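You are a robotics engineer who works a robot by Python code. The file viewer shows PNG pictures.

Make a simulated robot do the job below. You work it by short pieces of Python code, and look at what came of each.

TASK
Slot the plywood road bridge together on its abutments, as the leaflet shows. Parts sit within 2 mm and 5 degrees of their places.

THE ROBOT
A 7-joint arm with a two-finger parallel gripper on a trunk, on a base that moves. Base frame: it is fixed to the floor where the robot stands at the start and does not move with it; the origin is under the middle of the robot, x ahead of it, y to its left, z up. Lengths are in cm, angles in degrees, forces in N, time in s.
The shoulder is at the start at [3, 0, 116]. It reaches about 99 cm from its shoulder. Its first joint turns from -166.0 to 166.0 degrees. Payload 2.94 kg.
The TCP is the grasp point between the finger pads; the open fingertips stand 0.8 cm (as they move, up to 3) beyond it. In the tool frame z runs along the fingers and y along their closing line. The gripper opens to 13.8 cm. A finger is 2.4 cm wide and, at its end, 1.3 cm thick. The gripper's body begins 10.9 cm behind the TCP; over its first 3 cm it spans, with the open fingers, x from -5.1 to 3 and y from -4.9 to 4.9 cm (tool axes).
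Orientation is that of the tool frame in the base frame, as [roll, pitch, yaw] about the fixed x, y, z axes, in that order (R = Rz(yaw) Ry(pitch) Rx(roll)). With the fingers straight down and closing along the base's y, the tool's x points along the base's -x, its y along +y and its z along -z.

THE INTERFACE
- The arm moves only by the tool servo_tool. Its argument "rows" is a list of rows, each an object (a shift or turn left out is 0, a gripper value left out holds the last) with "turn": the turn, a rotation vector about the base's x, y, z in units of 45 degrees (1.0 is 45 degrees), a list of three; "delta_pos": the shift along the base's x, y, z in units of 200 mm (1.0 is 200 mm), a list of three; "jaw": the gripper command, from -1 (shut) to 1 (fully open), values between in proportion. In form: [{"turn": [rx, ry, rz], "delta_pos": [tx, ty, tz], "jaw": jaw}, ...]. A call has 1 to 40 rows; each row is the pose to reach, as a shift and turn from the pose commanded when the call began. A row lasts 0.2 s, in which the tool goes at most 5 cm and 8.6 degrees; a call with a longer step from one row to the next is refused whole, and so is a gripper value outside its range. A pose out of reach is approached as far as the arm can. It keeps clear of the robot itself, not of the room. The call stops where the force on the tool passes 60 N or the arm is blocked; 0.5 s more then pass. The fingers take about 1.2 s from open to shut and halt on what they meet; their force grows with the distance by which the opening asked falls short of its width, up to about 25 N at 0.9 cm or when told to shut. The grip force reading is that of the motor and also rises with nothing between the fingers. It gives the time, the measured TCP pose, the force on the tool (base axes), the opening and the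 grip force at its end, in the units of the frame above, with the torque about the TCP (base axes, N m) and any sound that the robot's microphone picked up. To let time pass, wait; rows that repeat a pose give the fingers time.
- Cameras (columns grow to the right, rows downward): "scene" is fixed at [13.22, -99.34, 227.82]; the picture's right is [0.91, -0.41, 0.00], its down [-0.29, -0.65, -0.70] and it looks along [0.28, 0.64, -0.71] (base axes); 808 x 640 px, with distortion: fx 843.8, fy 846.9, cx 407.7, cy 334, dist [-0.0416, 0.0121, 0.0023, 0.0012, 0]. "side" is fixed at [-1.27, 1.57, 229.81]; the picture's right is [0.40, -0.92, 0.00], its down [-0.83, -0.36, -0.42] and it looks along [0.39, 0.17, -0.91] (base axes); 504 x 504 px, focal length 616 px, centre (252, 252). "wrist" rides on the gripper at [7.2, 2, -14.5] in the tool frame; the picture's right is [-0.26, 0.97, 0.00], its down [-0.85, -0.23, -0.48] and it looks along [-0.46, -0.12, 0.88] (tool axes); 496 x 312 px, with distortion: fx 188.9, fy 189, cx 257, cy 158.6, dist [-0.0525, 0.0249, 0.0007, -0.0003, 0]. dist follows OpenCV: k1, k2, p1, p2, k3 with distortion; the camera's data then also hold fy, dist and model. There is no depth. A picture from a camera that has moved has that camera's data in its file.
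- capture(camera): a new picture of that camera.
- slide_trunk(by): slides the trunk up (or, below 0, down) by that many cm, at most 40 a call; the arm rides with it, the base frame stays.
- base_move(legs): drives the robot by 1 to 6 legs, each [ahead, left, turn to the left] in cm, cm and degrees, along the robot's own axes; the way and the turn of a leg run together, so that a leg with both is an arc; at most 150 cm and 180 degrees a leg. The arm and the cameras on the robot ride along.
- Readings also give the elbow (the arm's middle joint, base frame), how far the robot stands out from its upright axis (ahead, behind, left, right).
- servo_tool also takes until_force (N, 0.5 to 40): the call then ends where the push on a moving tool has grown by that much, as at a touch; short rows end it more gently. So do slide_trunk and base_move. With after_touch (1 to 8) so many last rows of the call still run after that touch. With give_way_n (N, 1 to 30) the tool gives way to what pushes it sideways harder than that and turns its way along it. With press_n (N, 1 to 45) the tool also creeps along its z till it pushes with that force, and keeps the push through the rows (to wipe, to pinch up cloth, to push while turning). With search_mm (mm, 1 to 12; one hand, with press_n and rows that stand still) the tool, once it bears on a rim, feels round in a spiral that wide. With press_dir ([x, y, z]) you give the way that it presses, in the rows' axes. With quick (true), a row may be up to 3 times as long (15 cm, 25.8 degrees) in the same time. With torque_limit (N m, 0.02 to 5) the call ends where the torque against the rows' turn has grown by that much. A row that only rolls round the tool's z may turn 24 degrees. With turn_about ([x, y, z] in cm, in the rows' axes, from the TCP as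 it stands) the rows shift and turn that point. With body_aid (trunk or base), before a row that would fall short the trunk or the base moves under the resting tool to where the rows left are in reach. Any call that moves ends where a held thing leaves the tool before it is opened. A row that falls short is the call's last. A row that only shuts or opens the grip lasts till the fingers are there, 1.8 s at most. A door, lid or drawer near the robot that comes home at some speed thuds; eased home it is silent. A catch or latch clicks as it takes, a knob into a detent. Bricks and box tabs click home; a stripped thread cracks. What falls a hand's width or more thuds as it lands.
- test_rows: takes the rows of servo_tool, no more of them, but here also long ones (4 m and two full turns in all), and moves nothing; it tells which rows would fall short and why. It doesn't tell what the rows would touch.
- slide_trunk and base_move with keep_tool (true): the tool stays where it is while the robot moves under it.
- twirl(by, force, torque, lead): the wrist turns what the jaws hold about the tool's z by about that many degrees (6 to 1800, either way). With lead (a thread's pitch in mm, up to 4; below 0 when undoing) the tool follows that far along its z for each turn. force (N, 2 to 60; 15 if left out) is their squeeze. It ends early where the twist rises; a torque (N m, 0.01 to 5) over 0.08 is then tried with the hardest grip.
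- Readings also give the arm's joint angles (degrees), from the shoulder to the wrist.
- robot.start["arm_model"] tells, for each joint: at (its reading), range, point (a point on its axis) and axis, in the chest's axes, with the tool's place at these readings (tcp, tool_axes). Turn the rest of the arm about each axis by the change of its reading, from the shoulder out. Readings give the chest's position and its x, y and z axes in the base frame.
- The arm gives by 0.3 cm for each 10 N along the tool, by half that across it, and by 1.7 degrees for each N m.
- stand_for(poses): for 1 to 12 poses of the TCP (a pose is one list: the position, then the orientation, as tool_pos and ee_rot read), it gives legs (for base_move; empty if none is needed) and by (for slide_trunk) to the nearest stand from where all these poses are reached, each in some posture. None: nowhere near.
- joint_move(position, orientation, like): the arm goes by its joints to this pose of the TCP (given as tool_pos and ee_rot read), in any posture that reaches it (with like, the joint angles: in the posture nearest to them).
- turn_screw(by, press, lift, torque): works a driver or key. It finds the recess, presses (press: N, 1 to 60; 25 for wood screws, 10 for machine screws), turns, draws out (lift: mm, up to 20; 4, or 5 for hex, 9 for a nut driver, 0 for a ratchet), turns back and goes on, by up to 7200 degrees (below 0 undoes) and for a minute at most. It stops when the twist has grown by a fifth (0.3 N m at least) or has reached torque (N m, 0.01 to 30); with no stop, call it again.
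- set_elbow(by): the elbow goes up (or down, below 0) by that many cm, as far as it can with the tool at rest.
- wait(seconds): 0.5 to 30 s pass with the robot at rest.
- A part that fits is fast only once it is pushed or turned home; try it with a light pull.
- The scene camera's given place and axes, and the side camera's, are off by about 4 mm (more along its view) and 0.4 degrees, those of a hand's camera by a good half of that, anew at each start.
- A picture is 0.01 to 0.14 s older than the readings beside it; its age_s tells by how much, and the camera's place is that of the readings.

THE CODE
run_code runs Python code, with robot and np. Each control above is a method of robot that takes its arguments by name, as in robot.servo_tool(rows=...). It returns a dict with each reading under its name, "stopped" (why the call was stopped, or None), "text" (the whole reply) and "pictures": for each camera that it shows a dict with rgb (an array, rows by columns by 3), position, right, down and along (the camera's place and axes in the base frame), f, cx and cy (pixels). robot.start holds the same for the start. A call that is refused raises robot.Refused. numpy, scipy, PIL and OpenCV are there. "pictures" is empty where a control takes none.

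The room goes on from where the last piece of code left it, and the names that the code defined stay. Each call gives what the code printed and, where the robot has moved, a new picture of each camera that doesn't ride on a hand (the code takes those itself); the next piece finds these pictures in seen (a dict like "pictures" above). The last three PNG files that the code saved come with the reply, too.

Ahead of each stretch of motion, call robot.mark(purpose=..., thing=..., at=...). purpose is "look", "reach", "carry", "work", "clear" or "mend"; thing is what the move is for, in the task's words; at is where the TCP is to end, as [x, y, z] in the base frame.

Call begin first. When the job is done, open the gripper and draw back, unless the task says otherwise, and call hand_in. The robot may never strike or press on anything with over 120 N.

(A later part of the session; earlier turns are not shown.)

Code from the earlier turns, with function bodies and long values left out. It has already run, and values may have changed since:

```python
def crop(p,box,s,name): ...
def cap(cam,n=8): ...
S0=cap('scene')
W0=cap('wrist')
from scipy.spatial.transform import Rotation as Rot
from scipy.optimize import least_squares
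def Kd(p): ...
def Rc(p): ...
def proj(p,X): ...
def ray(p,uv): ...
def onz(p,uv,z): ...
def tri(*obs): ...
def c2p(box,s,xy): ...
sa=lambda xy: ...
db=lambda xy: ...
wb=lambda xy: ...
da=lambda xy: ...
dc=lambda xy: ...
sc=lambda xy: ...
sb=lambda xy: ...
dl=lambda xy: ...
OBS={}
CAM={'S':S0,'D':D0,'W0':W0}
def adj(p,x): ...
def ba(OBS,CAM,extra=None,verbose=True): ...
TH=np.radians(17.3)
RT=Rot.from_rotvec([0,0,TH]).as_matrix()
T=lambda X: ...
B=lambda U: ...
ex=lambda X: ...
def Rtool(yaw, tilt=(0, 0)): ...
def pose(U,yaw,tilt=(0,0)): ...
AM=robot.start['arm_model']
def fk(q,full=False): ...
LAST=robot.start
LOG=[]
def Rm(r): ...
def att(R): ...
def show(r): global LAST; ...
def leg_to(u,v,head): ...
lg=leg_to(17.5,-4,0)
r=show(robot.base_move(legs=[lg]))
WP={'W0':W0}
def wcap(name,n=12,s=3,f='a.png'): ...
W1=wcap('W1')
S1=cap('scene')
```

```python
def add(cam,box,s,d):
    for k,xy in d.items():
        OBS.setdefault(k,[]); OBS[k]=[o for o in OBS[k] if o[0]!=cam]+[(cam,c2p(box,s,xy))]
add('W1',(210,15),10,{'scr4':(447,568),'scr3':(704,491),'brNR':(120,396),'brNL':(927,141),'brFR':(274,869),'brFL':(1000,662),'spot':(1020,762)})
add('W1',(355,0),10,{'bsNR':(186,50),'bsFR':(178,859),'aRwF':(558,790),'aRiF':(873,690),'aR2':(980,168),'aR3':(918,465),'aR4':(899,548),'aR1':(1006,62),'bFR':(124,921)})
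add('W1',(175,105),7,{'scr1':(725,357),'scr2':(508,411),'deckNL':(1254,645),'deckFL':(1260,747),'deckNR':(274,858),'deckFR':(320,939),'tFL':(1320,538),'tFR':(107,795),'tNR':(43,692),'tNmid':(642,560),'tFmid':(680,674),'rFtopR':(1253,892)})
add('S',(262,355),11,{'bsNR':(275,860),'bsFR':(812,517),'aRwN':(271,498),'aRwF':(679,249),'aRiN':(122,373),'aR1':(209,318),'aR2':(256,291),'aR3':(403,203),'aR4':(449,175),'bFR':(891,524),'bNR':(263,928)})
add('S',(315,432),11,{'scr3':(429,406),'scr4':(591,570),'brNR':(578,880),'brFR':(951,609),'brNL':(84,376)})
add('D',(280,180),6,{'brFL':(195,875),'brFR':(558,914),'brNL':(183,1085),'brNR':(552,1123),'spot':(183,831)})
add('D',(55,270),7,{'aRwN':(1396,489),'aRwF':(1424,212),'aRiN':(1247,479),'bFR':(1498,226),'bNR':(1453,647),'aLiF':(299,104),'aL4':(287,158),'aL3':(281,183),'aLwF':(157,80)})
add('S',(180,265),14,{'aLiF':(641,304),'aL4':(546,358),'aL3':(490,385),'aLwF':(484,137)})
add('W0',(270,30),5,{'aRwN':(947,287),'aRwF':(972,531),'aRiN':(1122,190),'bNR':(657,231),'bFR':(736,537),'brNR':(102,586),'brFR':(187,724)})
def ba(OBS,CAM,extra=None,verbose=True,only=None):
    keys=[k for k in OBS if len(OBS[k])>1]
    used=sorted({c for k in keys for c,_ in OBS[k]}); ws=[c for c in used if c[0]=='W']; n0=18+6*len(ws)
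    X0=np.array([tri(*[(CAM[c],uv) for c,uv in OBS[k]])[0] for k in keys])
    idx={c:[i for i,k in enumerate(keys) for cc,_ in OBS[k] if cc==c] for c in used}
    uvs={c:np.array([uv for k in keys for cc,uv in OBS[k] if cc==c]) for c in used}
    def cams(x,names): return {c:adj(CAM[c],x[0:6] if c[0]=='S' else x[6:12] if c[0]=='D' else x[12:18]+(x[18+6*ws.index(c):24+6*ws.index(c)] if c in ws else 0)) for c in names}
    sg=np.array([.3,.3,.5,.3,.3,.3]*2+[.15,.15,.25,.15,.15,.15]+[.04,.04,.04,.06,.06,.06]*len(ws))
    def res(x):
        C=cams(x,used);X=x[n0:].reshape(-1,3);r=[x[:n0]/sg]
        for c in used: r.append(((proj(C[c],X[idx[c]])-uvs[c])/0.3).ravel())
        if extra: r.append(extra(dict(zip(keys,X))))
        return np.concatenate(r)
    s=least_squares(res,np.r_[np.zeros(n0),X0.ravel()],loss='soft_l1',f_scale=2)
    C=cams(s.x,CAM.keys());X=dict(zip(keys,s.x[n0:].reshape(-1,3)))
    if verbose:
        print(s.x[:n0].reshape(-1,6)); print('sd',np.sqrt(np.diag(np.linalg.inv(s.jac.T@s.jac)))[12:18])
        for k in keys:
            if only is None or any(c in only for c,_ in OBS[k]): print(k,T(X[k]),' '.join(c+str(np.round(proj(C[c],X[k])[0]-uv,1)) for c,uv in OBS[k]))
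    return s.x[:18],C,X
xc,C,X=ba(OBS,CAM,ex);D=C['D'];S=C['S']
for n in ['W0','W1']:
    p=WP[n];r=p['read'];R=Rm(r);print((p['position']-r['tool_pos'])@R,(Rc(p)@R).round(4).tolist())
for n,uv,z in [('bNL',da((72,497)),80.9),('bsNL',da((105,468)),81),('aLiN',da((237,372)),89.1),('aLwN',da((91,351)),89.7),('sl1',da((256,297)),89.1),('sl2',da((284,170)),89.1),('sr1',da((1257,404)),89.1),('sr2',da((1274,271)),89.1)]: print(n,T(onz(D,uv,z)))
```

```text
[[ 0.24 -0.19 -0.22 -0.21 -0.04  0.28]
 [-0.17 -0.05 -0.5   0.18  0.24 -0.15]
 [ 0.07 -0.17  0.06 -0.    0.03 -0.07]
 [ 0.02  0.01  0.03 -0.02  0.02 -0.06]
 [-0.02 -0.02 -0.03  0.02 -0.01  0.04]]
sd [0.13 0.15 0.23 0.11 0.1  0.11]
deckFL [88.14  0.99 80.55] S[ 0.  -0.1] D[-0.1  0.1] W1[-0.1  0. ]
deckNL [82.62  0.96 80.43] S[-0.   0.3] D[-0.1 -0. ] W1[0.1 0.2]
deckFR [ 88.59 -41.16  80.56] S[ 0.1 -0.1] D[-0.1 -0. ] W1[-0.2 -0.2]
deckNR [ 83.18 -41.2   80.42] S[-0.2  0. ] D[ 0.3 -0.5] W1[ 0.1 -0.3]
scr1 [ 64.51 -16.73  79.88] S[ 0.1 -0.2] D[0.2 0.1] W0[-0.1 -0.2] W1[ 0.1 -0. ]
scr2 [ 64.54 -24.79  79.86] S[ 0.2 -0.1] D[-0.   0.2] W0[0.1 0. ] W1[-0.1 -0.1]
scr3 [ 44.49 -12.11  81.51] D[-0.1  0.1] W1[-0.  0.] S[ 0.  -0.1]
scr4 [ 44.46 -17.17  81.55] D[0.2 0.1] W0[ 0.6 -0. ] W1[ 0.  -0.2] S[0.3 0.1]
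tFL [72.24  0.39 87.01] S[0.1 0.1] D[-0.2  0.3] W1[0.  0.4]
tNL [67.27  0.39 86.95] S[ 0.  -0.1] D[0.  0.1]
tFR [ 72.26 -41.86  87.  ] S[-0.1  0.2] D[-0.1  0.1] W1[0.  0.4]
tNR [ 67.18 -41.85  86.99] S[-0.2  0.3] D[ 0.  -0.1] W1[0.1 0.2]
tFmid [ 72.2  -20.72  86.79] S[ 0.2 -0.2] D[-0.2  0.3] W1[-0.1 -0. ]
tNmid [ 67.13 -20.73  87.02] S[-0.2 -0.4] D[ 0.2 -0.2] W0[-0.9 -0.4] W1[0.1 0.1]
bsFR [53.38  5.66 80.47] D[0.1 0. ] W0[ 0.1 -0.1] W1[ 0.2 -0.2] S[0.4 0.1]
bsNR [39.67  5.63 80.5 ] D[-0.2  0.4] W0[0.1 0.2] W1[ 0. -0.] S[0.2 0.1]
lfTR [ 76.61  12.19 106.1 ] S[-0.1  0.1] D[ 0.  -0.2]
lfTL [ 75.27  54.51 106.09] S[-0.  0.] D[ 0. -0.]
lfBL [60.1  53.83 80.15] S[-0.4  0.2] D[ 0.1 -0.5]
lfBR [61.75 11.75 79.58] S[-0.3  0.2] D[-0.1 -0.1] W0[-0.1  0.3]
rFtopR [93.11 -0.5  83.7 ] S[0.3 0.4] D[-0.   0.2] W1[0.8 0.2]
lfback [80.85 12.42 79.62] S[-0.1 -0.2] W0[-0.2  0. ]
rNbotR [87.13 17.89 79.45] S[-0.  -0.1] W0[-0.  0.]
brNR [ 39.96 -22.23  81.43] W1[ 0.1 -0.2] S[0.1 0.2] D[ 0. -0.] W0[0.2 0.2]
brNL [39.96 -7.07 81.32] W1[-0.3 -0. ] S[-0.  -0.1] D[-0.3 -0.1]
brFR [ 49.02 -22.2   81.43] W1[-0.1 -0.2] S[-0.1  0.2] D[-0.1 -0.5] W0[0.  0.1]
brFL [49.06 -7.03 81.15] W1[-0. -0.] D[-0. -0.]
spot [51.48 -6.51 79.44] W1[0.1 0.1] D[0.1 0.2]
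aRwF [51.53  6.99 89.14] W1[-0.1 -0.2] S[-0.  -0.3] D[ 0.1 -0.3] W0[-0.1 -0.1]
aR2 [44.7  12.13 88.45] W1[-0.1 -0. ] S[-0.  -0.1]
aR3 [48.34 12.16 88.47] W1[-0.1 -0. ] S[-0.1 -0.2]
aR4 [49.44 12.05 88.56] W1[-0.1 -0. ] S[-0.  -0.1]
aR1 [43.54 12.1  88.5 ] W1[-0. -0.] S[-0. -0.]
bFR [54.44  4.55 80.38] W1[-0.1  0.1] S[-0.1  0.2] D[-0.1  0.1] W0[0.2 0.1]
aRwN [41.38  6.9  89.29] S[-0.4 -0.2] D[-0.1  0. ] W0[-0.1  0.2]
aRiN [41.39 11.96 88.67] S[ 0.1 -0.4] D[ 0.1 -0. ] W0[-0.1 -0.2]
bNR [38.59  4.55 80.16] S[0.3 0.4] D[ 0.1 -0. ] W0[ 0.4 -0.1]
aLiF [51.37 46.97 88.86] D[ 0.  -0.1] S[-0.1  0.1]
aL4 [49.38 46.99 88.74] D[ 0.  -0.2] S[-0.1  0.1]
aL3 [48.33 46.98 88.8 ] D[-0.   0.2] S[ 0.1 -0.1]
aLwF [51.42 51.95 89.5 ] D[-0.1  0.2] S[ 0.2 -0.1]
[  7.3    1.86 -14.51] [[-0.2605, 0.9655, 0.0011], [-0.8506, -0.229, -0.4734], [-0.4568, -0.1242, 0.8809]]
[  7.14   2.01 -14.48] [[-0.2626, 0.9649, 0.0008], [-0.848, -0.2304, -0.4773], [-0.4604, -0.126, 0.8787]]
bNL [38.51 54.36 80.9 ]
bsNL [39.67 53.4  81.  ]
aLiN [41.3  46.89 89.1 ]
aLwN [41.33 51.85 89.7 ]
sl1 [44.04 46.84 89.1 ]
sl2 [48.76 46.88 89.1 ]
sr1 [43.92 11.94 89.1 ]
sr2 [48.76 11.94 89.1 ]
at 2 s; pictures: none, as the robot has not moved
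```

```python
from scipy.interpolate import PchipInterpolator
GAP=13.8
def jaw(g): return float(np.clip(g/6.9-1,-1,1))
def mkrows(wps,R1=None,gap=None,vmax=4.0,wmax=7.5,rnd=4.0,rot=(0,1),gsp=(0,1),start=None,nmin=2):
    # wps: table-axes waypoints after the present pose; corners rounded; eased
    p0=T(LAST['tool_pos']) if start is None else np.array(start[0]); R0=Rm(LAST) if start is None else start[1]
    P=[p0]+[np.array(w,float) for w in wps]; pts=[P[0]]
    for i in range(1,len(P)-1):
        a,b,c=P[i-1],P[i],P[i+1];la=np.linalg.norm(a-b);lc=np.linalg.norm(c-b)
        s=b+(a-b)/la*min(rnd,la*.5);e=b+(c-b)/lc*min(rnd,lc*.5)
        for t in np.linspace(0,1,12): pts.append((1-t)**2*s+2*t*(1-t)*b+t*t*e)
    pts.append(P[-1]);pts=np.array(pts)
    d=np.r_[0,np.cumsum(np.linalg.norm(np.diff(pts,axis=0),axis=1)+1e-9)];L=d[-1]
    rv=np.zeros(3) if R1 is None else np.degrees(Rot.from_matrix(R1@R0.T).as_rotvec())
    m=max(L/vmax,np.linalg.norm(rv)/wmax/(rot[1]-rot[0]))
    n=nmin
    while True:
        w=np.minimum(1,np.minimum(np.arange(1,n+1),np.arange(n,0,-1))/2.6)
        if w.sum()>=m: break
        n+=1
    s=np.cumsum(w)/w.sum();rows=[]
    for t in s:
        p=np.array([np.interp(t*L,d,pts[:,k]) for k in range(3)])
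        row={'delta_pos':(B(p-p0)/20).tolist(),'turn':(rv*np.clip((t-rot[0])/(rot[1]-rot[0]),0,1)/45).tolist()}
        if gap is not None: row['jaw']=jaw(GAP+(gap-GAP)*np.clip((t-gsp[0])/(gsp[1]-gsp[0]),0,1))
        rows.append(row)
    return rows
def go(wps,R1=None,gap=None,test=False,kw={},**k):
    global GAP
    rows=mkrows(wps,R1,gap,**k)
    if test: print(len(rows),robot.test_rows(rows=rows)['text']);return
    r=show(robot.servo_tool(rows=rows,**kw))
    if gap is not None: GAP=gap
    return r
def rel(d,turn=(0,0,0),**k):
    R1=Rot.from_rotvec(np.radians(B(turn))).as_matrix()@Rm(LAST)
    d=np.atleast_2d(d)
    return go([T(LAST['tool_pos'])+x for x in d],R1,**k)
def grip(g):
    global GAP; GAP=g
    return show(robot.servo_tool(rows=[{'jaw':jaw(g)}]))
def ex(X):
    n=lambda a,b:np.linalg.norm(X[a]-X[b]);dz=lambda a,b:X[a][2]-X[b][2]
    return np.r_[np.array([dz('deckFL','deckFR'),dz('deckNL','deckNR'),dz('tFL','tFR'),dz('tNL','tNR'),dz('bsFR','bsNR'),dz('aL3','aR3'),dz('aL4','aR4'),dz('aLwF','aRwF'),dz('spot','rNbotR')])/0.1,
      np.array([n('brNR','brNL')-15,n('brFR','brFL')-15,n('brNR','brFR')-9,n('scr1','scr2')-8,n('bsFR','bsNR')-13.6,n('aRwF','aRwN')-10])/0.06,(n('tFL','tFR')-42)/.15]
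xc,C,X=ba(OBS,CAM,ex,verbose=False);print(xc[12:])
for k in ['tNL','tNmid','tNR','tFL','tFmid','tFR','spot']: print(k,T(X[k]))
go([[66.95,-20.75,93]],Rtool(90),3.6,test=True)
robot.mark(purpose='reach',thing='first truss',at=B([66.95,-20.75,88]).tolist())
go([[66.95,-20.75,93]],Rtool(90),3.6,gsp=(0,.8))
W2=wcap('W2')
```

```text
[ 0.1  -0.19 -0.08  0.01  0.02 -0.06]
tNL [67.05  0.37 87.23]
tNmid [ 66.93 -20.66  87.29]
tNR [ 66.99 -41.68  87.26]
tFL [72.    0.37 87.28]
tFmid [ 71.98 -20.64  87.05]
tFR [ 72.04 -41.69  87.28]
spot [51.33 -6.51 79.78]
14 every row is in reach
t 5.5 U [ 66.99 -20.71  93.08] yaw,tu,tv [89.8  0.1 -0.2] F [-0.82 -0.27 -1.4 ] M [-0.01 -0.04  0.  ] gap 3.61 0.0 stop None
   q [17.0, 34.5, -3.1, 103.2, 3.0, 42.2, -111.8] chest [ 17.33  -4.04 116.05] [("joints allow a turn about the tool's z of", [330.0, -110.0])]
at 6 s; pictures: scene, side, a.png
```

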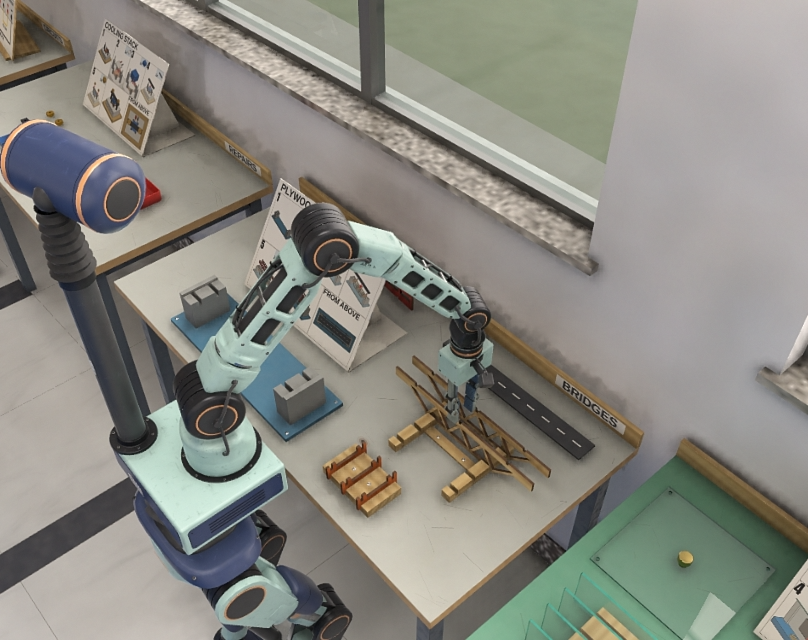

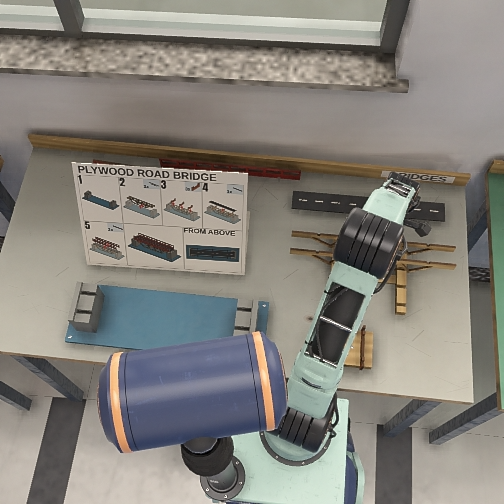

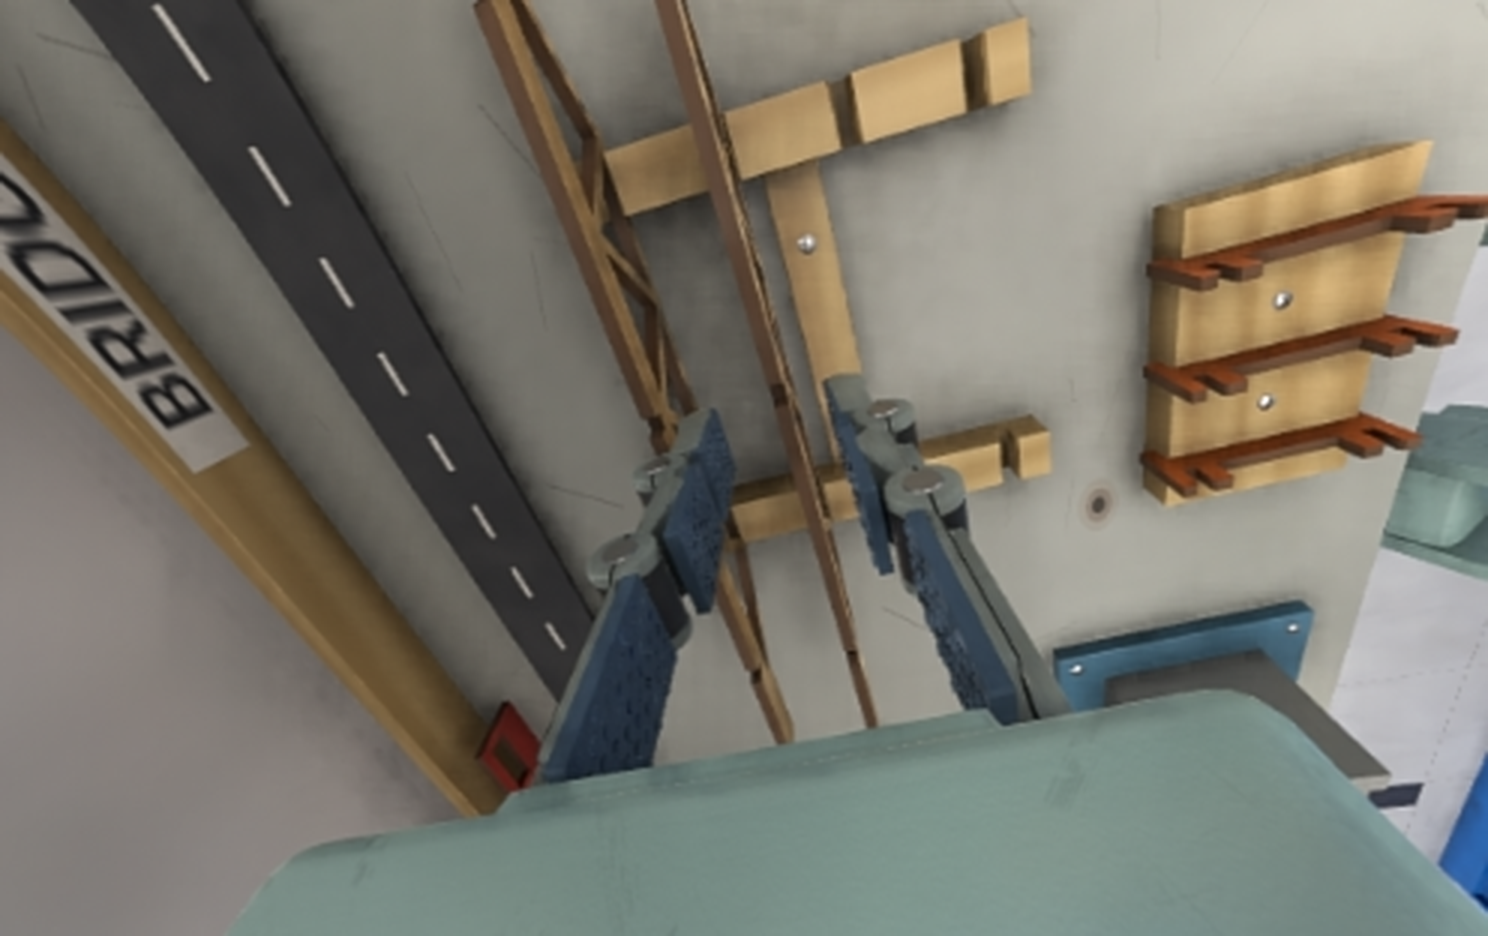

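```python
crop(W2,(200,65,320,200),9,'a.png')
crop(W2,(345,35,496,235),6,'b.png')
crop(W2,(225,195,315,255),12,'c.png')
```

```text
at 6 s; pictures: a.png, b.png, c.png
```

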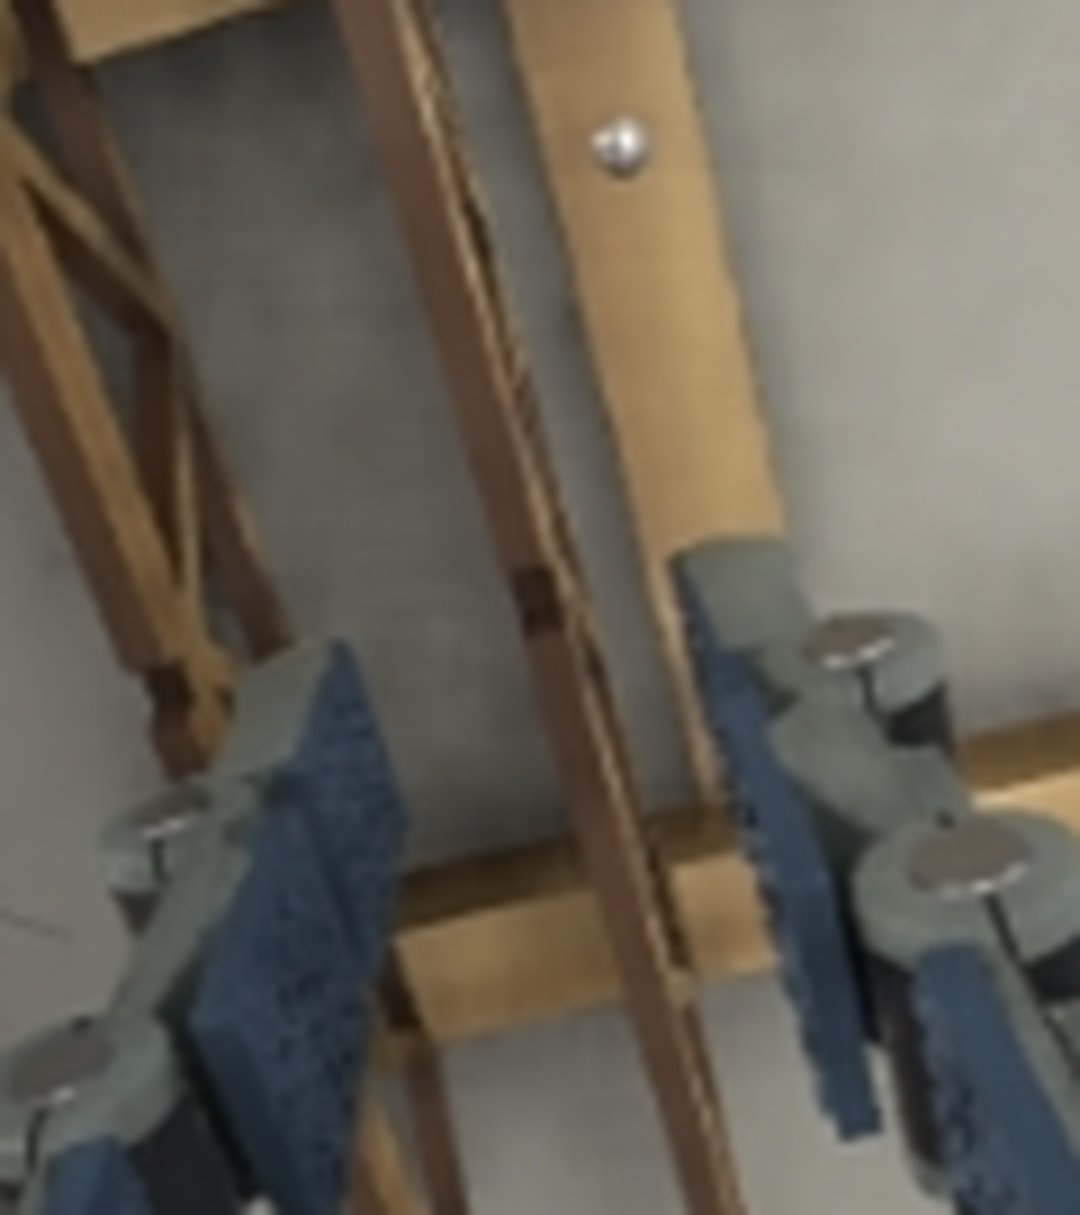

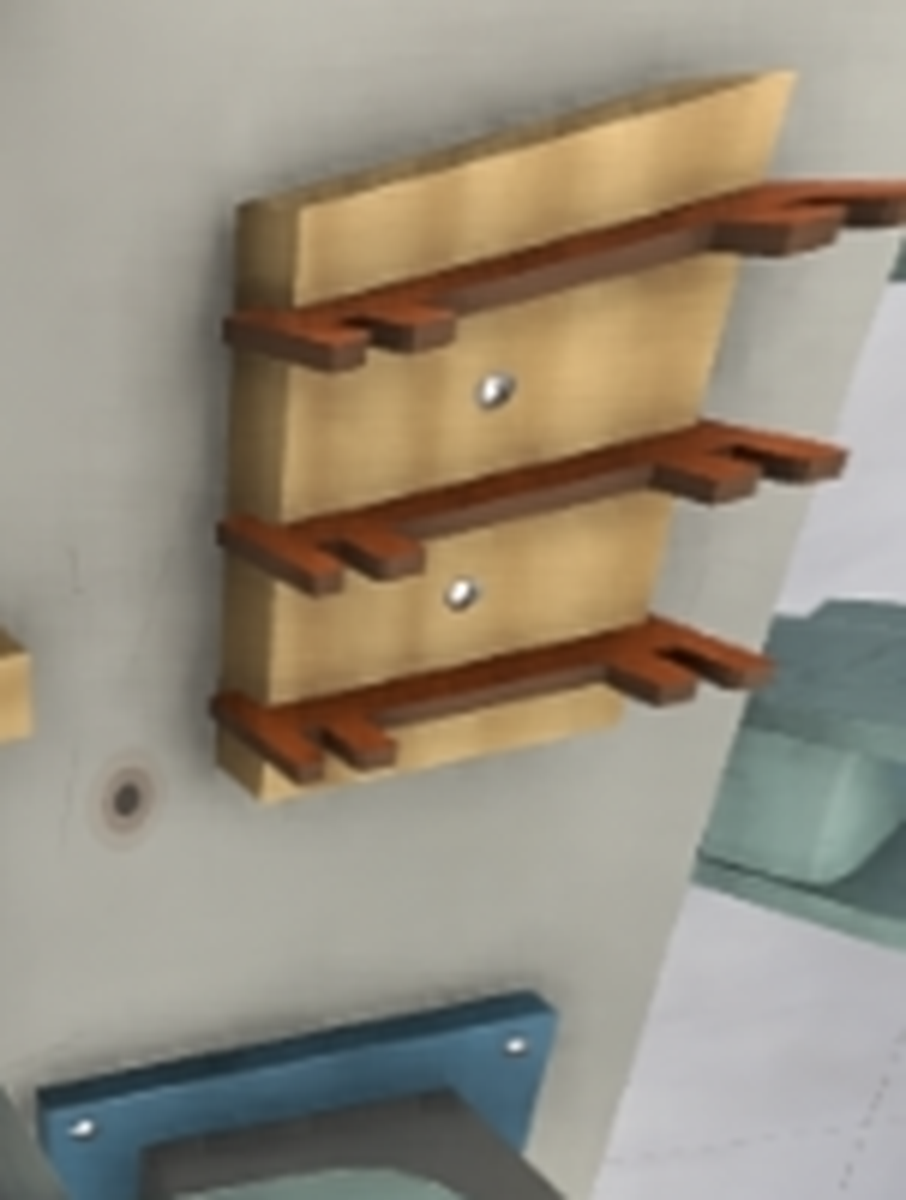

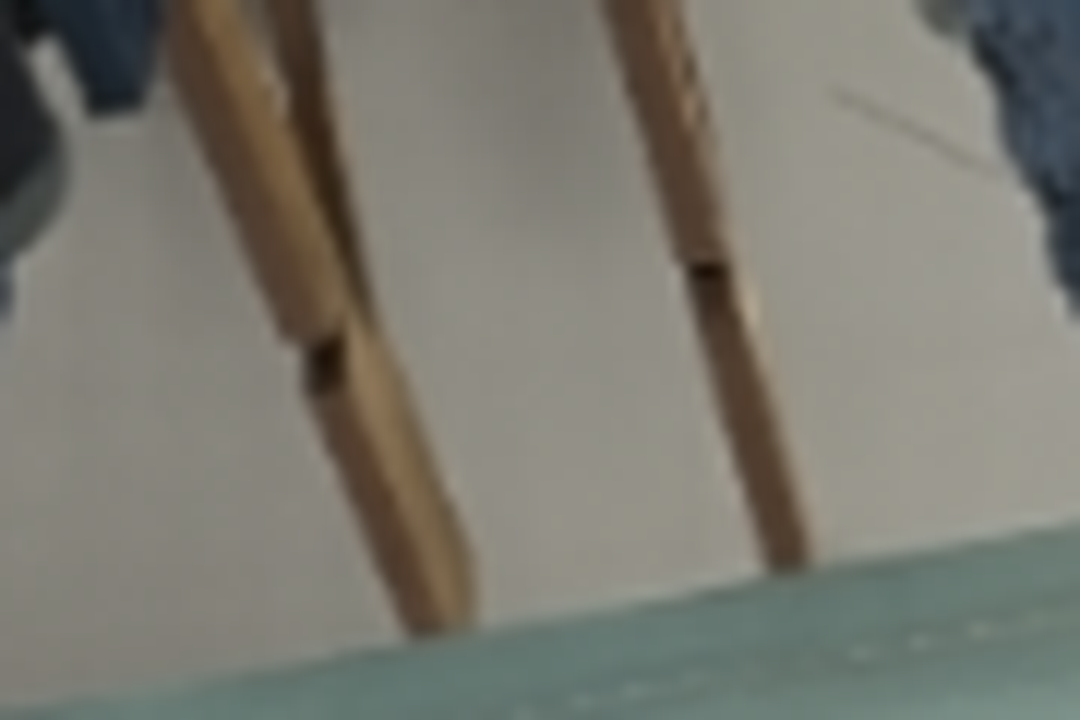

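```python
add('W2',(200,65),9,{'scr2':(622,146)})
add('W2',(345,35),6,{'scr4':(494,390),'scr3':(460,593),'brFR':(301,208),'brNR':(797,70),'brFL':(262,805),'brNL':(621,724),'spot':(126,800),'bsFR':(82,1129),'bsNR':(515,1046)})
xc,C,X=ba(OBS,CAM,ex,only=['W2']);D=C['D'];S=C['S']
for k in ['tNL','tNmid','tNR','tFL','tFmid','tFR','aR1','aR2','aR3','aR4','aL3','aL4','aRwF','aLwF']: print(k,T(X[k]))
def toolcam(cal=True):
    ps=[];Rs=[]
    for p in WP.values():
        r=p['read'];R=Rm(r);ps.append((p['position']-r['tool_pos'])@R);Rs.append(Rc(p)@R)
    q={k:W0[k] for k in ['f','fy','cx','cy','dist']};q['position']=np.mean(ps,0);q['right'],q['down'],q['along']=np.mean(Rs,0)
    return adj(q,xc[12:18]) if cal else q
TC=toolcam();print(toolcam(False),TC['position'])
def onp(p,uv,k,val):
    v=ray(p,uv); return p['position']+v*((val-p['position'][k])/v[k])
a=lambda xy:c2p((200,65),9,xy); c=lambda xy:c2p((225,195),12,xy)
print('tips',onp(TC,a((345,641)),0,1.2),onp(TC,a((670,553)),0,1.2),onp(TC,a((412,828)),0,-1.2))
print('tips z3',onp(TC,a((345,641)),2,2.95),onp(TC,a((670,553)),2,2.95),onp(TC,a((412,828)),2,2.95))
o=lambda xy:c2p((175,105),7,xy)
print('open',onp(TC,o((66,374)),2,.8),onp(TC,o((138,514)),2,.8),onp(TC,o((1122,105)),2,.8),onp(TC,o((1135,279)),2,.8))
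zt=87.3
for uv in [a((531,570)),a((547,629)),a((358,0)),a((700,1210)),c((703,260)),c((785,570)),c((306,342))]: print(T(onz(C['W2'],uv,zt)))
```

```text
[[ 0.02 -0.35  0.3  -0.12 -0.07  0.25]
 [-0.04 -0.08 -0.19  0.26  0.21 -0.17]
 [-0.03 -0.22 -0.08 -0.01  0.11 -0.04]
 [ 0.03  0.04  0.03  0.02  0.01 -0.1 ]
 [-0.03 -0.05 -0.07 -0.02 -0.01  0.03]
 [-0.01 -0.01  0.03 -0.    0.01  0.05]]
sd [0.07 0.12 0.19 0.09 0.09 0.1 ]
scr2 [ 64.2  -24.87  80.15] S[ 0.3 -0.1] D[-0.   0.2] W0[0.1 0. ] W1[-0.  -0.1] W2[0. 0.]
scr3 [ 44.25 -12.25  81.79] D[-0.1  0.1] W1[-0.1  0.1] S[0.1 0.1] W2[0.  0.1]
scr4 [ 44.22 -17.28  81.84] D[0.2 0.1] W0[0.5 0. ] W1[-0.  -0.2] S[0.3 0.2] W2[0.  0.1]
bsFR [53.12  5.46 80.72] D[0. 0.] W0[ 0.1 -0.1] W1[ 0.2 -0.1] S[0.4 0.1] W2[ 0.2 -0.1]
bsNR [39.48  5.45 80.74] D[-0.3  0.3] W0[0.2 0.2] W1[0.  0.2] S[0.2 0.1] W2[ 0.1 -0.1]
brNR [ 39.71 -22.28  81.83] W1[ 0.1 -0.4] S[-0.1 -0. ] D[-0.1 -0. ] W0[0.3 0.3] W2[-0.1 -0.3]
brNL [39.71 -7.28 81.8 ] W1[-0.4 -0.3] S[-0.1 -0.3] D[-0.  -0.1] W2[-0.1  0. ]
brFR [ 48.7  -22.3   81.85] W1[-0.3 -0.4] S[-0.2  0.1] D[ 0.  -0.4] W0[-0.   0.2] W2[-0.1  0.2]
brFL [48.72 -7.25 81.84] W1[ 0.1 -0.1] D[ 0.3 -0.2] W2[ 0.  -0.2]
spot [51.24 -6.66 79.62] W1[0.  0.2] D[0.  0.2] W2[0. 0.]
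tNL [66.92  0.19 87.23]
tNmid [ 66.79 -20.83  87.28]
tNR [ 66.82 -41.84  87.27]
tFL [71.86  0.18 87.27]
tFmid [ 71.83 -20.81  87.05]
tFR [ 71.87 -41.86  87.28]
aR1 [43.32 11.84 88.77]
aR2 [44.47 11.87 88.72]
aR3 [48.06 11.77 88.87]
aR4 [49.18 11.75 88.87]
aL3 [48.16 46.66 88.89]
aL4 [49.2  46.64 88.87]
aRwF [51.24  6.74 89.43]
aLwF [51.29 51.67 89.47]
{'f': 188.9, 'fy': 189.0, 'cx': 257.0, 'cy': 158.6, 'dist': array([-0.05,  0.02,  0.  , -0.  ,  0.  ]), 'position': array([  7.17,   1.98, -14.48]), 'right': array([-0.26,  0.96,  0.  ]), 'down': array([-0.85, -0.23, -0.48]), 'along': array([-0.46, -0.13,  0.88])} [  7.41   2.01 -14.44]
tips [ 1.2  -1.71  3.26] [1.2  2.01 3.39] [-1.2  -1.66  3.17]
tips z3 [ 1.31 -1.65  2.95] [1.35 2.01 2.95] [-1.09 -1.61  2.95]
open [ 1.31 -6.68  0.8 ] [-0.99 -6.68  0.8 ] [1.33 7.03 0.8 ] [-1.    7.02  0.8 ]
[ 66.65 -21.2   87.3 ]
[ 66.66 -20.39  87.3 ]
[ 66.74 -27.89  87.3 ]
[ 66.86 -10.64  87.3 ]
[66.75 -7.22 87.3 ]
[66.83 -1.26 87.3 ]
[71.82 -7.15 87.3 ]
at 6 s; pictures: none, as the robot has not moved
```

```python
NOM=toolcam(False);NOM['position']=np.array([7.2,1.96,-14.5]);az=np.radians(15.2);tl=np.arccos(Rc(NOM)[2,2])
NOM['right']=np.array([-np.sin(az),np.cos(az),0]);NOM['along']=np.array([-np.cos(az)*np.sin(tl),-np.sin(az)*np.sin(tl),np.cos(tl)]);NOM['down']=np.cross(NOM['along'],NOM['right'])
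def poses_of(p):
    r=p['read'];R1=Rm(r);t1=np.array(r['tool_pos'])
    R2=Rc(p).T@Rc(NOM);t2=p['position']-R2@NOM['position']
    t,R=fk(r['joint angles']);A=np.array(r['chest axes']).T
    return [(t1,R1),(t2,R2),(A@t+r['chest position'],A@R)]
def fused(p):
    ps=poses_of(p)[:2];return np.mean([a for a,_ in ps],0),Rot.from_matrix([b for _,b in ps]).mean().as_matrix()
def fcam(p):
    t,R=fused(p);q=dict(p);q['position']=t+R@NOM['position'];q['right'],q['down'],q['along']=Rc(NOM)@R.T;return q
for n,p in WP.items():
    CAM[n]=fcam(p);print(n,*[np.r_[T(t),att(R)] for t,R in poses_of(p)],sep='\n   ')
def wcap(name,n=12,s=3,f='a.png'):
    p=cap('wrist',n);p['read']=LAST;WP[name]=p;CAM[name]=fcam(p);C[name]=adj(CAM[name],xc[12:18])
    print(name,*[np.r_[T(t),att(R)] for t,R in poses_of(p)],sep='\n   ')
    if f: crop(p,(0,0,496,312),s,f)
    return p
def fingers(x):
    TC=adj(NOM,x[12:18])
    P=np.array([onp(TC,c2p((175,105),7,xy),2,.8) for xy in [(66,374),(138,514),(1122,105),(1135,279)]])
    Q=np.array([onp(TC,c2p((200,65),9,xy),2,2.95) for xy in [(345,641),(670,553),(412,828)]])
    return np.r_[P[:,:2].mean(0)/.04,(Q[0,1]+Q[1,1])/2/.04,(Q[0,0]+Q[2,0])/2/.04,(P[:2,0].mean()-P[2:,0].mean())/.06,(P[2:,1].mean()-P[:2,1].mean()-13.8)/.15]
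import inspect
def ba(OBS,CAM,extra=None,verbose=True,only=None):
    keys=[k for k in OBS if len(OBS[k])>1]
    used=sorted({c for k in keys for c,_ in OBS[k]}); ws=[c for c in used if c[0]=='W']; n0=18+6*len(ws)
    X0=np.array([tri(*[(CAM[c],uv) for c,uv in OBS[k]])[0] for k in keys])
    idx={c:[i for i,k in enumerate(keys) for cc,_ in OBS[k] if cc==c] for c in used}
    uvs={c:np.array([uv for k in keys for cc,uv in OBS[k] if cc==c]) for c in used}
    def cams(x,names): return {c:adj(CAM[c],x[0:6] if c[0]=='S' else x[6:12] if c[0]=='D' else x[12:18]+(x[18+6*ws.index(c):24+6*ws.index(c)] if c in ws else 0)) for c in names}
    sg=np.array([.3,.3,.5,.3,.3,.3]*2+[.15,.15,.25,.15,.15,.15]+[.05,.05,.05,.06,.06,.06]*len(ws))
    def res(x):
        C=cams(x,used);X=x[n0:].reshape(-1,3);r=[x[:n0]/sg,fingers(x)]
        for c in used: r.append(((proj(C[c],X[idx[c]])-uvs[c])/0.3).ravel())
        if extra: r.append(extra(dict(zip(keys,X))))
        return np.concatenate(r)
    s=least_squares(res,np.r_[np.zeros(n0),X0.ravel()],loss='soft_l1',f_scale=2)
    C=cams(s.x,CAM.keys());X=dict(zip(keys,s.x[n0:].reshape(-1,3)))
    if verbose:
        print(s.x[:n0].reshape(-1,6)); print('sd',np.sqrt(np.diag(np.linalg.inv(s.jac.T@s.jac)))[12:18],'fing',fingers(s.x))
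        for k in keys:
            if only is None or any(c in only for c,_ in OBS[k]): print(k,T(X[k]),' '.join(c+str(np.round(proj(C[c],X[k])[0]-uv,1)) for c,uv in OBS[k]))
    return s.x[:18],C,X
xc,C,X=ba(OBS,CAM,ex,only=['W2']);D=C['D'];S=C['S'];TC=adj(NOM,xc[12:18])
for k in ['tNL','tNmid','tNR','tFL','tFmid','tFR','aR1','aR2','aR3','aR4','aL3','aL4','aRwF','aLwF']: print(k,T(X[k]))
for uv in [a((531,570)),a((547,629)),a((358,0)),a((700,1210)),c((703,260)),c((785,570)),c((306,342))]: print(T(onz(C['W2'],uv,X['tNL'][2])))
```

```text
W0
   [ 26.76 -22.9  107.01 -17.3   -0.03  -0.1 ]
   [ 26.6  -22.95 107.   -17.2    0.     0.07]
   [ 26.74 -22.86 106.9  -17.29  -0.05  -0.04]
W1
   [ 49.62 -18.11 106.88  -0.2    0.     0.1 ]
   [ 49.7  -18.09 106.87  -0.23  -0.07   0.01]
   [ 49.66 -18.04 106.87  -0.27  -0.04   0.05]
W2
   [ 66.99 -20.71  93.08  89.8    0.1   -0.2 ]
   [ 66.9  -20.56  93.03  89.71   0.15  -0.22]
   [ 66.88 -20.56  93.04  89.77   0.18  -0.28]
[[ 0.08 -0.34  0.24 -0.17 -0.08  0.33]
 [ 0.03 -0.07 -0.25  0.21  0.2  -0.11]
 [-0.15 -0.07 -0.17  0.03  0.05  0.01]
 [ 0.05  0.02  0.04 -0.02  0.01 -0.06]
 [-0.   -0.02 -0.07  0.04 -0.03  0.01]
 [ 0.01 -0.05  0.01 -0.03 -0.01  0.05]]
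sd [0.04 0.04 0.11 0.09 0.08 0.09] fing [ 0.71  0.52  0.68 -0.49 -0.32  0.42]
scr2 [ 64.33 -24.93  80.36] S[ 0.3 -0.1] D[-0.1  0.2] W0[ 0.1 -0. ] W1[ 0.  -0.1] W2[ 0.1 -0. ]
scr3 [ 44.36 -12.34  81.98] D[-0.   0.1] W1[-0.   0.1] S[0.1 0.1] W2[0.  0.1]
scr4 [ 44.33 -17.37  82.03] D[0.2 0.1] W0[0.5 0. ] W1[ 0.1 -0.2] S[0.4 0.2] W2[0. 0.]
bsFR [53.2   5.36 80.94] D[0. 0.] W0[ 0.1 -0.1] W1[ 0.2 -0.1] S[0.4 0.1] W2[ 0.2 -0.1]
bsNR [39.57  5.33 80.96] D[-0.2  0.3] W0[0.2 0.2] W1[0.  0.2] S[0.2 0.1] W2[ 0.1 -0.1]
brNR [ 39.83 -22.38  82.01] W1[ 0.2 -0.4] S[-0. -0.] D[-0. -0.] W0[0.3 0.3] W2[-0.1 -0.3]
brNL [39.81 -7.38 82.  ] W1[-0.4 -0.3] S[-0.1 -0.3] D[-0.  -0.1] W2[-0.1  0. ]
brFR [ 48.82 -22.38  82.03] W1[-0.2 -0.3] S[-0.2  0.1] D[ 0.  -0.5] W0[-0.   0.2] W2[-0.1  0.2]
brFL [48.82 -7.34 82.04] W1[ 0.2 -0.1] D[ 0.3 -0.2] W2[ 0.  -0.2]
spot [51.34 -6.75 79.83] W1[0.  0.2] D[0.  0.2] W2[0.1 0. ]
tNL [66.99  0.11 87.45]
tNmid [ 66.88 -20.9   87.51]
tNR [ 66.94 -41.89  87.48]
tFL [71.94  0.11 87.49]
tFmid [ 71.91 -20.88  87.28]
tFR [ 71.99 -41.9   87.5 ]
aR1 [43.38 11.71 89.  ]
aR2 [44.53 11.74 88.95]
aR3 [48.13 11.66 89.09]
aR4 [49.24 11.65 89.09]
aL3 [48.2  46.52 89.1 ]
aL4 [49.23 46.5  89.09]
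aRwF [51.31  6.65 89.63]
aLwF [51.32 51.54 89.68]
[ 66.78 -21.23  87.45]
[ 66.79 -20.42  87.45]
[ 66.89 -27.93  87.45]
[ 66.97 -10.66  87.45]
[66.85 -7.24 87.45]
[66.92 -1.27 87.45]
[71.93 -7.16 87.45]
at 6 s; pictures: none, as the robot has not moved
```

```python
def here():
    p=dict(robot.capture(camera='wrist')['pictures']['wrist']);p['read']=LAST
    ps=poses_of(p);return T(np.mean([a for a,_ in ps],0)),Rot.from_matrix([b for _,b in ps]).mean().as_matrix()
def ph():
    t,R=here();print('here',t,att(R));return t,R
go([[66.92,-20.88,88.0]],Rtool(90),start=here(),vmax=2.5)
ph();grip(0);G=ph()
W3=wcap('W3')
```

```text
t 6.8 U [ 66.89 -20.92  87.87] yaw,tu,tv [90.1 -0.   0.1] F [ 0.07 -0.13 -0.3 ] M [0.   0.   0.02] gap 3.61 0.1 stop None
   q [17.8, 40.4, -2.5, 102.9, 2.7, 36.8, -112.2] chest [ 17.32  -4.03 116.06] [("joints allow a turn about the tool's z of", [330.0, -110.0])]
here [ 66.92 -20.94  88.01] [90.07  0.02  0.1 ]
t 7.5 U [ 66.9  -20.92  87.88] yaw,tu,tv [90.1 -0.   0.1] F [-0.21 -0.35 -0.3 ] M [ 0.01 -0.03 -0.03] gap 0.6 24.6 stop None
   q [16.7, 40.5, -3.9, 102.9, 4.2, 36.8, -113.4] chest [ 17.44  -4.14 116.04] [('mean force', [0.29, -0.07, 0.45]), ("joints allow a turn about the tool's z of", [330.0, -110.0])]
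here [ 66.96 -20.98  87.99] [90.08  0.02  0.11]
W3
   [ 66.9  -20.92  87.88  90.1   -0.     0.1 ]
   [ 66.95 -20.91  88.08  90.03   0.06   0.17]
   [ 67.03 -21.1   88.    90.1    0.     0.05]
at 8 s; pictures: scene, side, a.png
```

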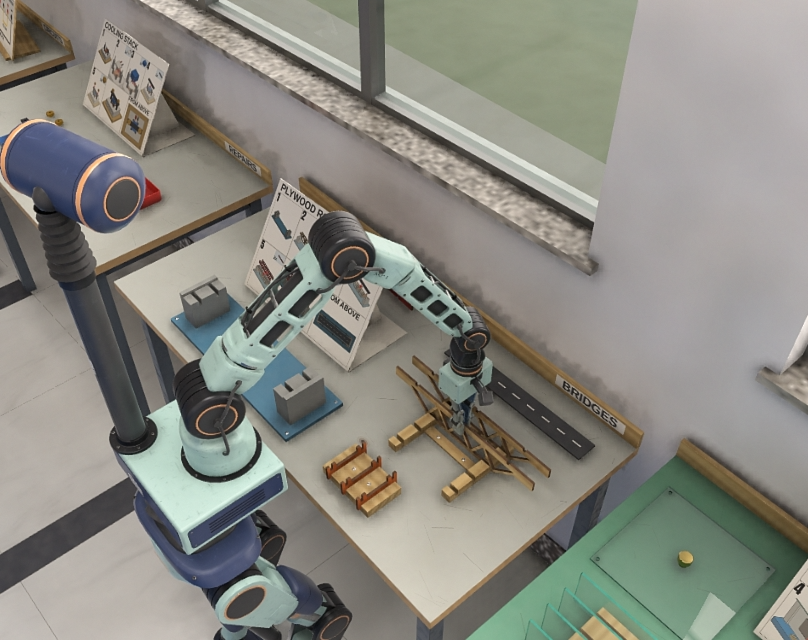

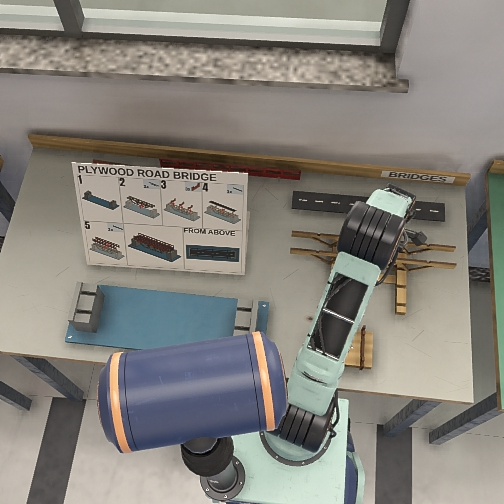

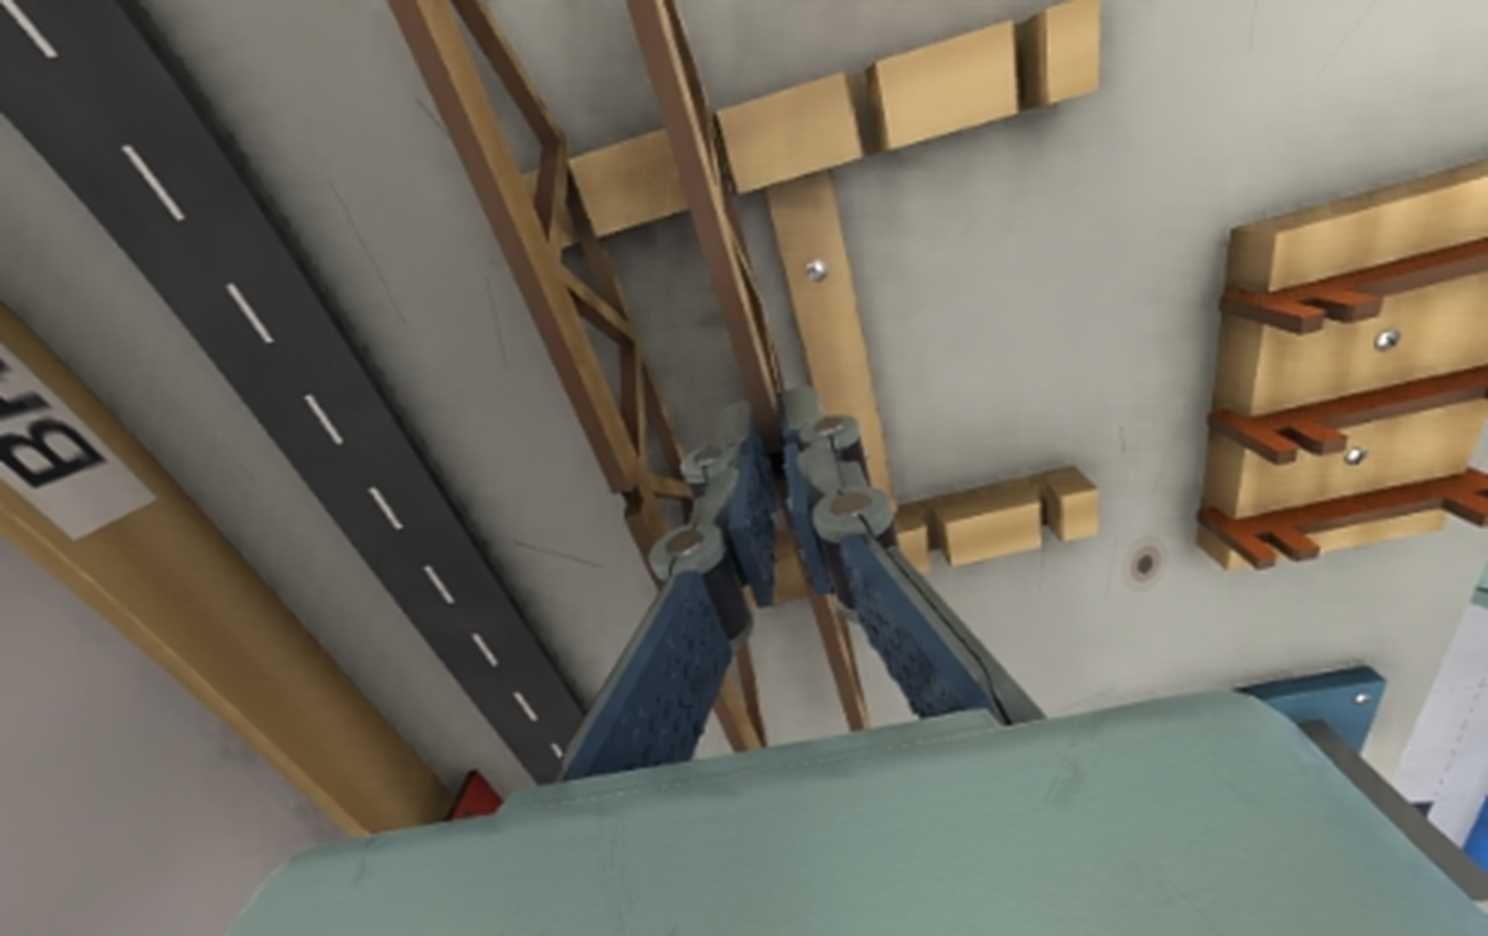

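```python
add('W3',(0,0),3,{'scr2':(817,270),'scr4':(1387,339.5),'scr3':(1355,455.5),'spot':(1144.5,564.5),'bsNR':(1362,698)})
robot.mark(purpose='carry',thing='first truss',at=B([48.7,29.05,89.5]).tolist())
st=here()
wp=[st[0]+[0,0,12],[48.7,8,100.5],[48.7,29.05,99.5]]
go(wp,Rtool(90),start=st,test=True,rnd=7)
go(wp,Rtool(90),start=st,rnd=7)
W4=wcap('W4');S2=cap('scene');crop(S2,(160,220,350,440),5,'b.png');crop(W4,(225,170,345,250),10,'c.png')
```

```text
18 every row is in reach
t 11.6 U [48.61 28.91 99.37] yaw,tu,tv [90.1 -0.   0.1] F [-0.53 -0.36 -0.2 ] M [-0.01  0.01  0.  ] gap 0.6 24.8 stop None
   q [-35.8, 21.7, 16.6, 113.2, -8.3, 46.3, -33.4] chest [ 17.33  -4.07 116.11] [("joints allow a turn about the tool's z of", [260.0, -180.0])]
W4
   [48.61 28.91 99.37 90.1  -0.    0.1 ]
   [48.72 29.11 99.38 90.18  0.01  0.13]
   [48.55 29.07 99.39 90.18  0.01  0.09]
at 12 s; pictures: scene, side, a.png, b.png, c.png
```

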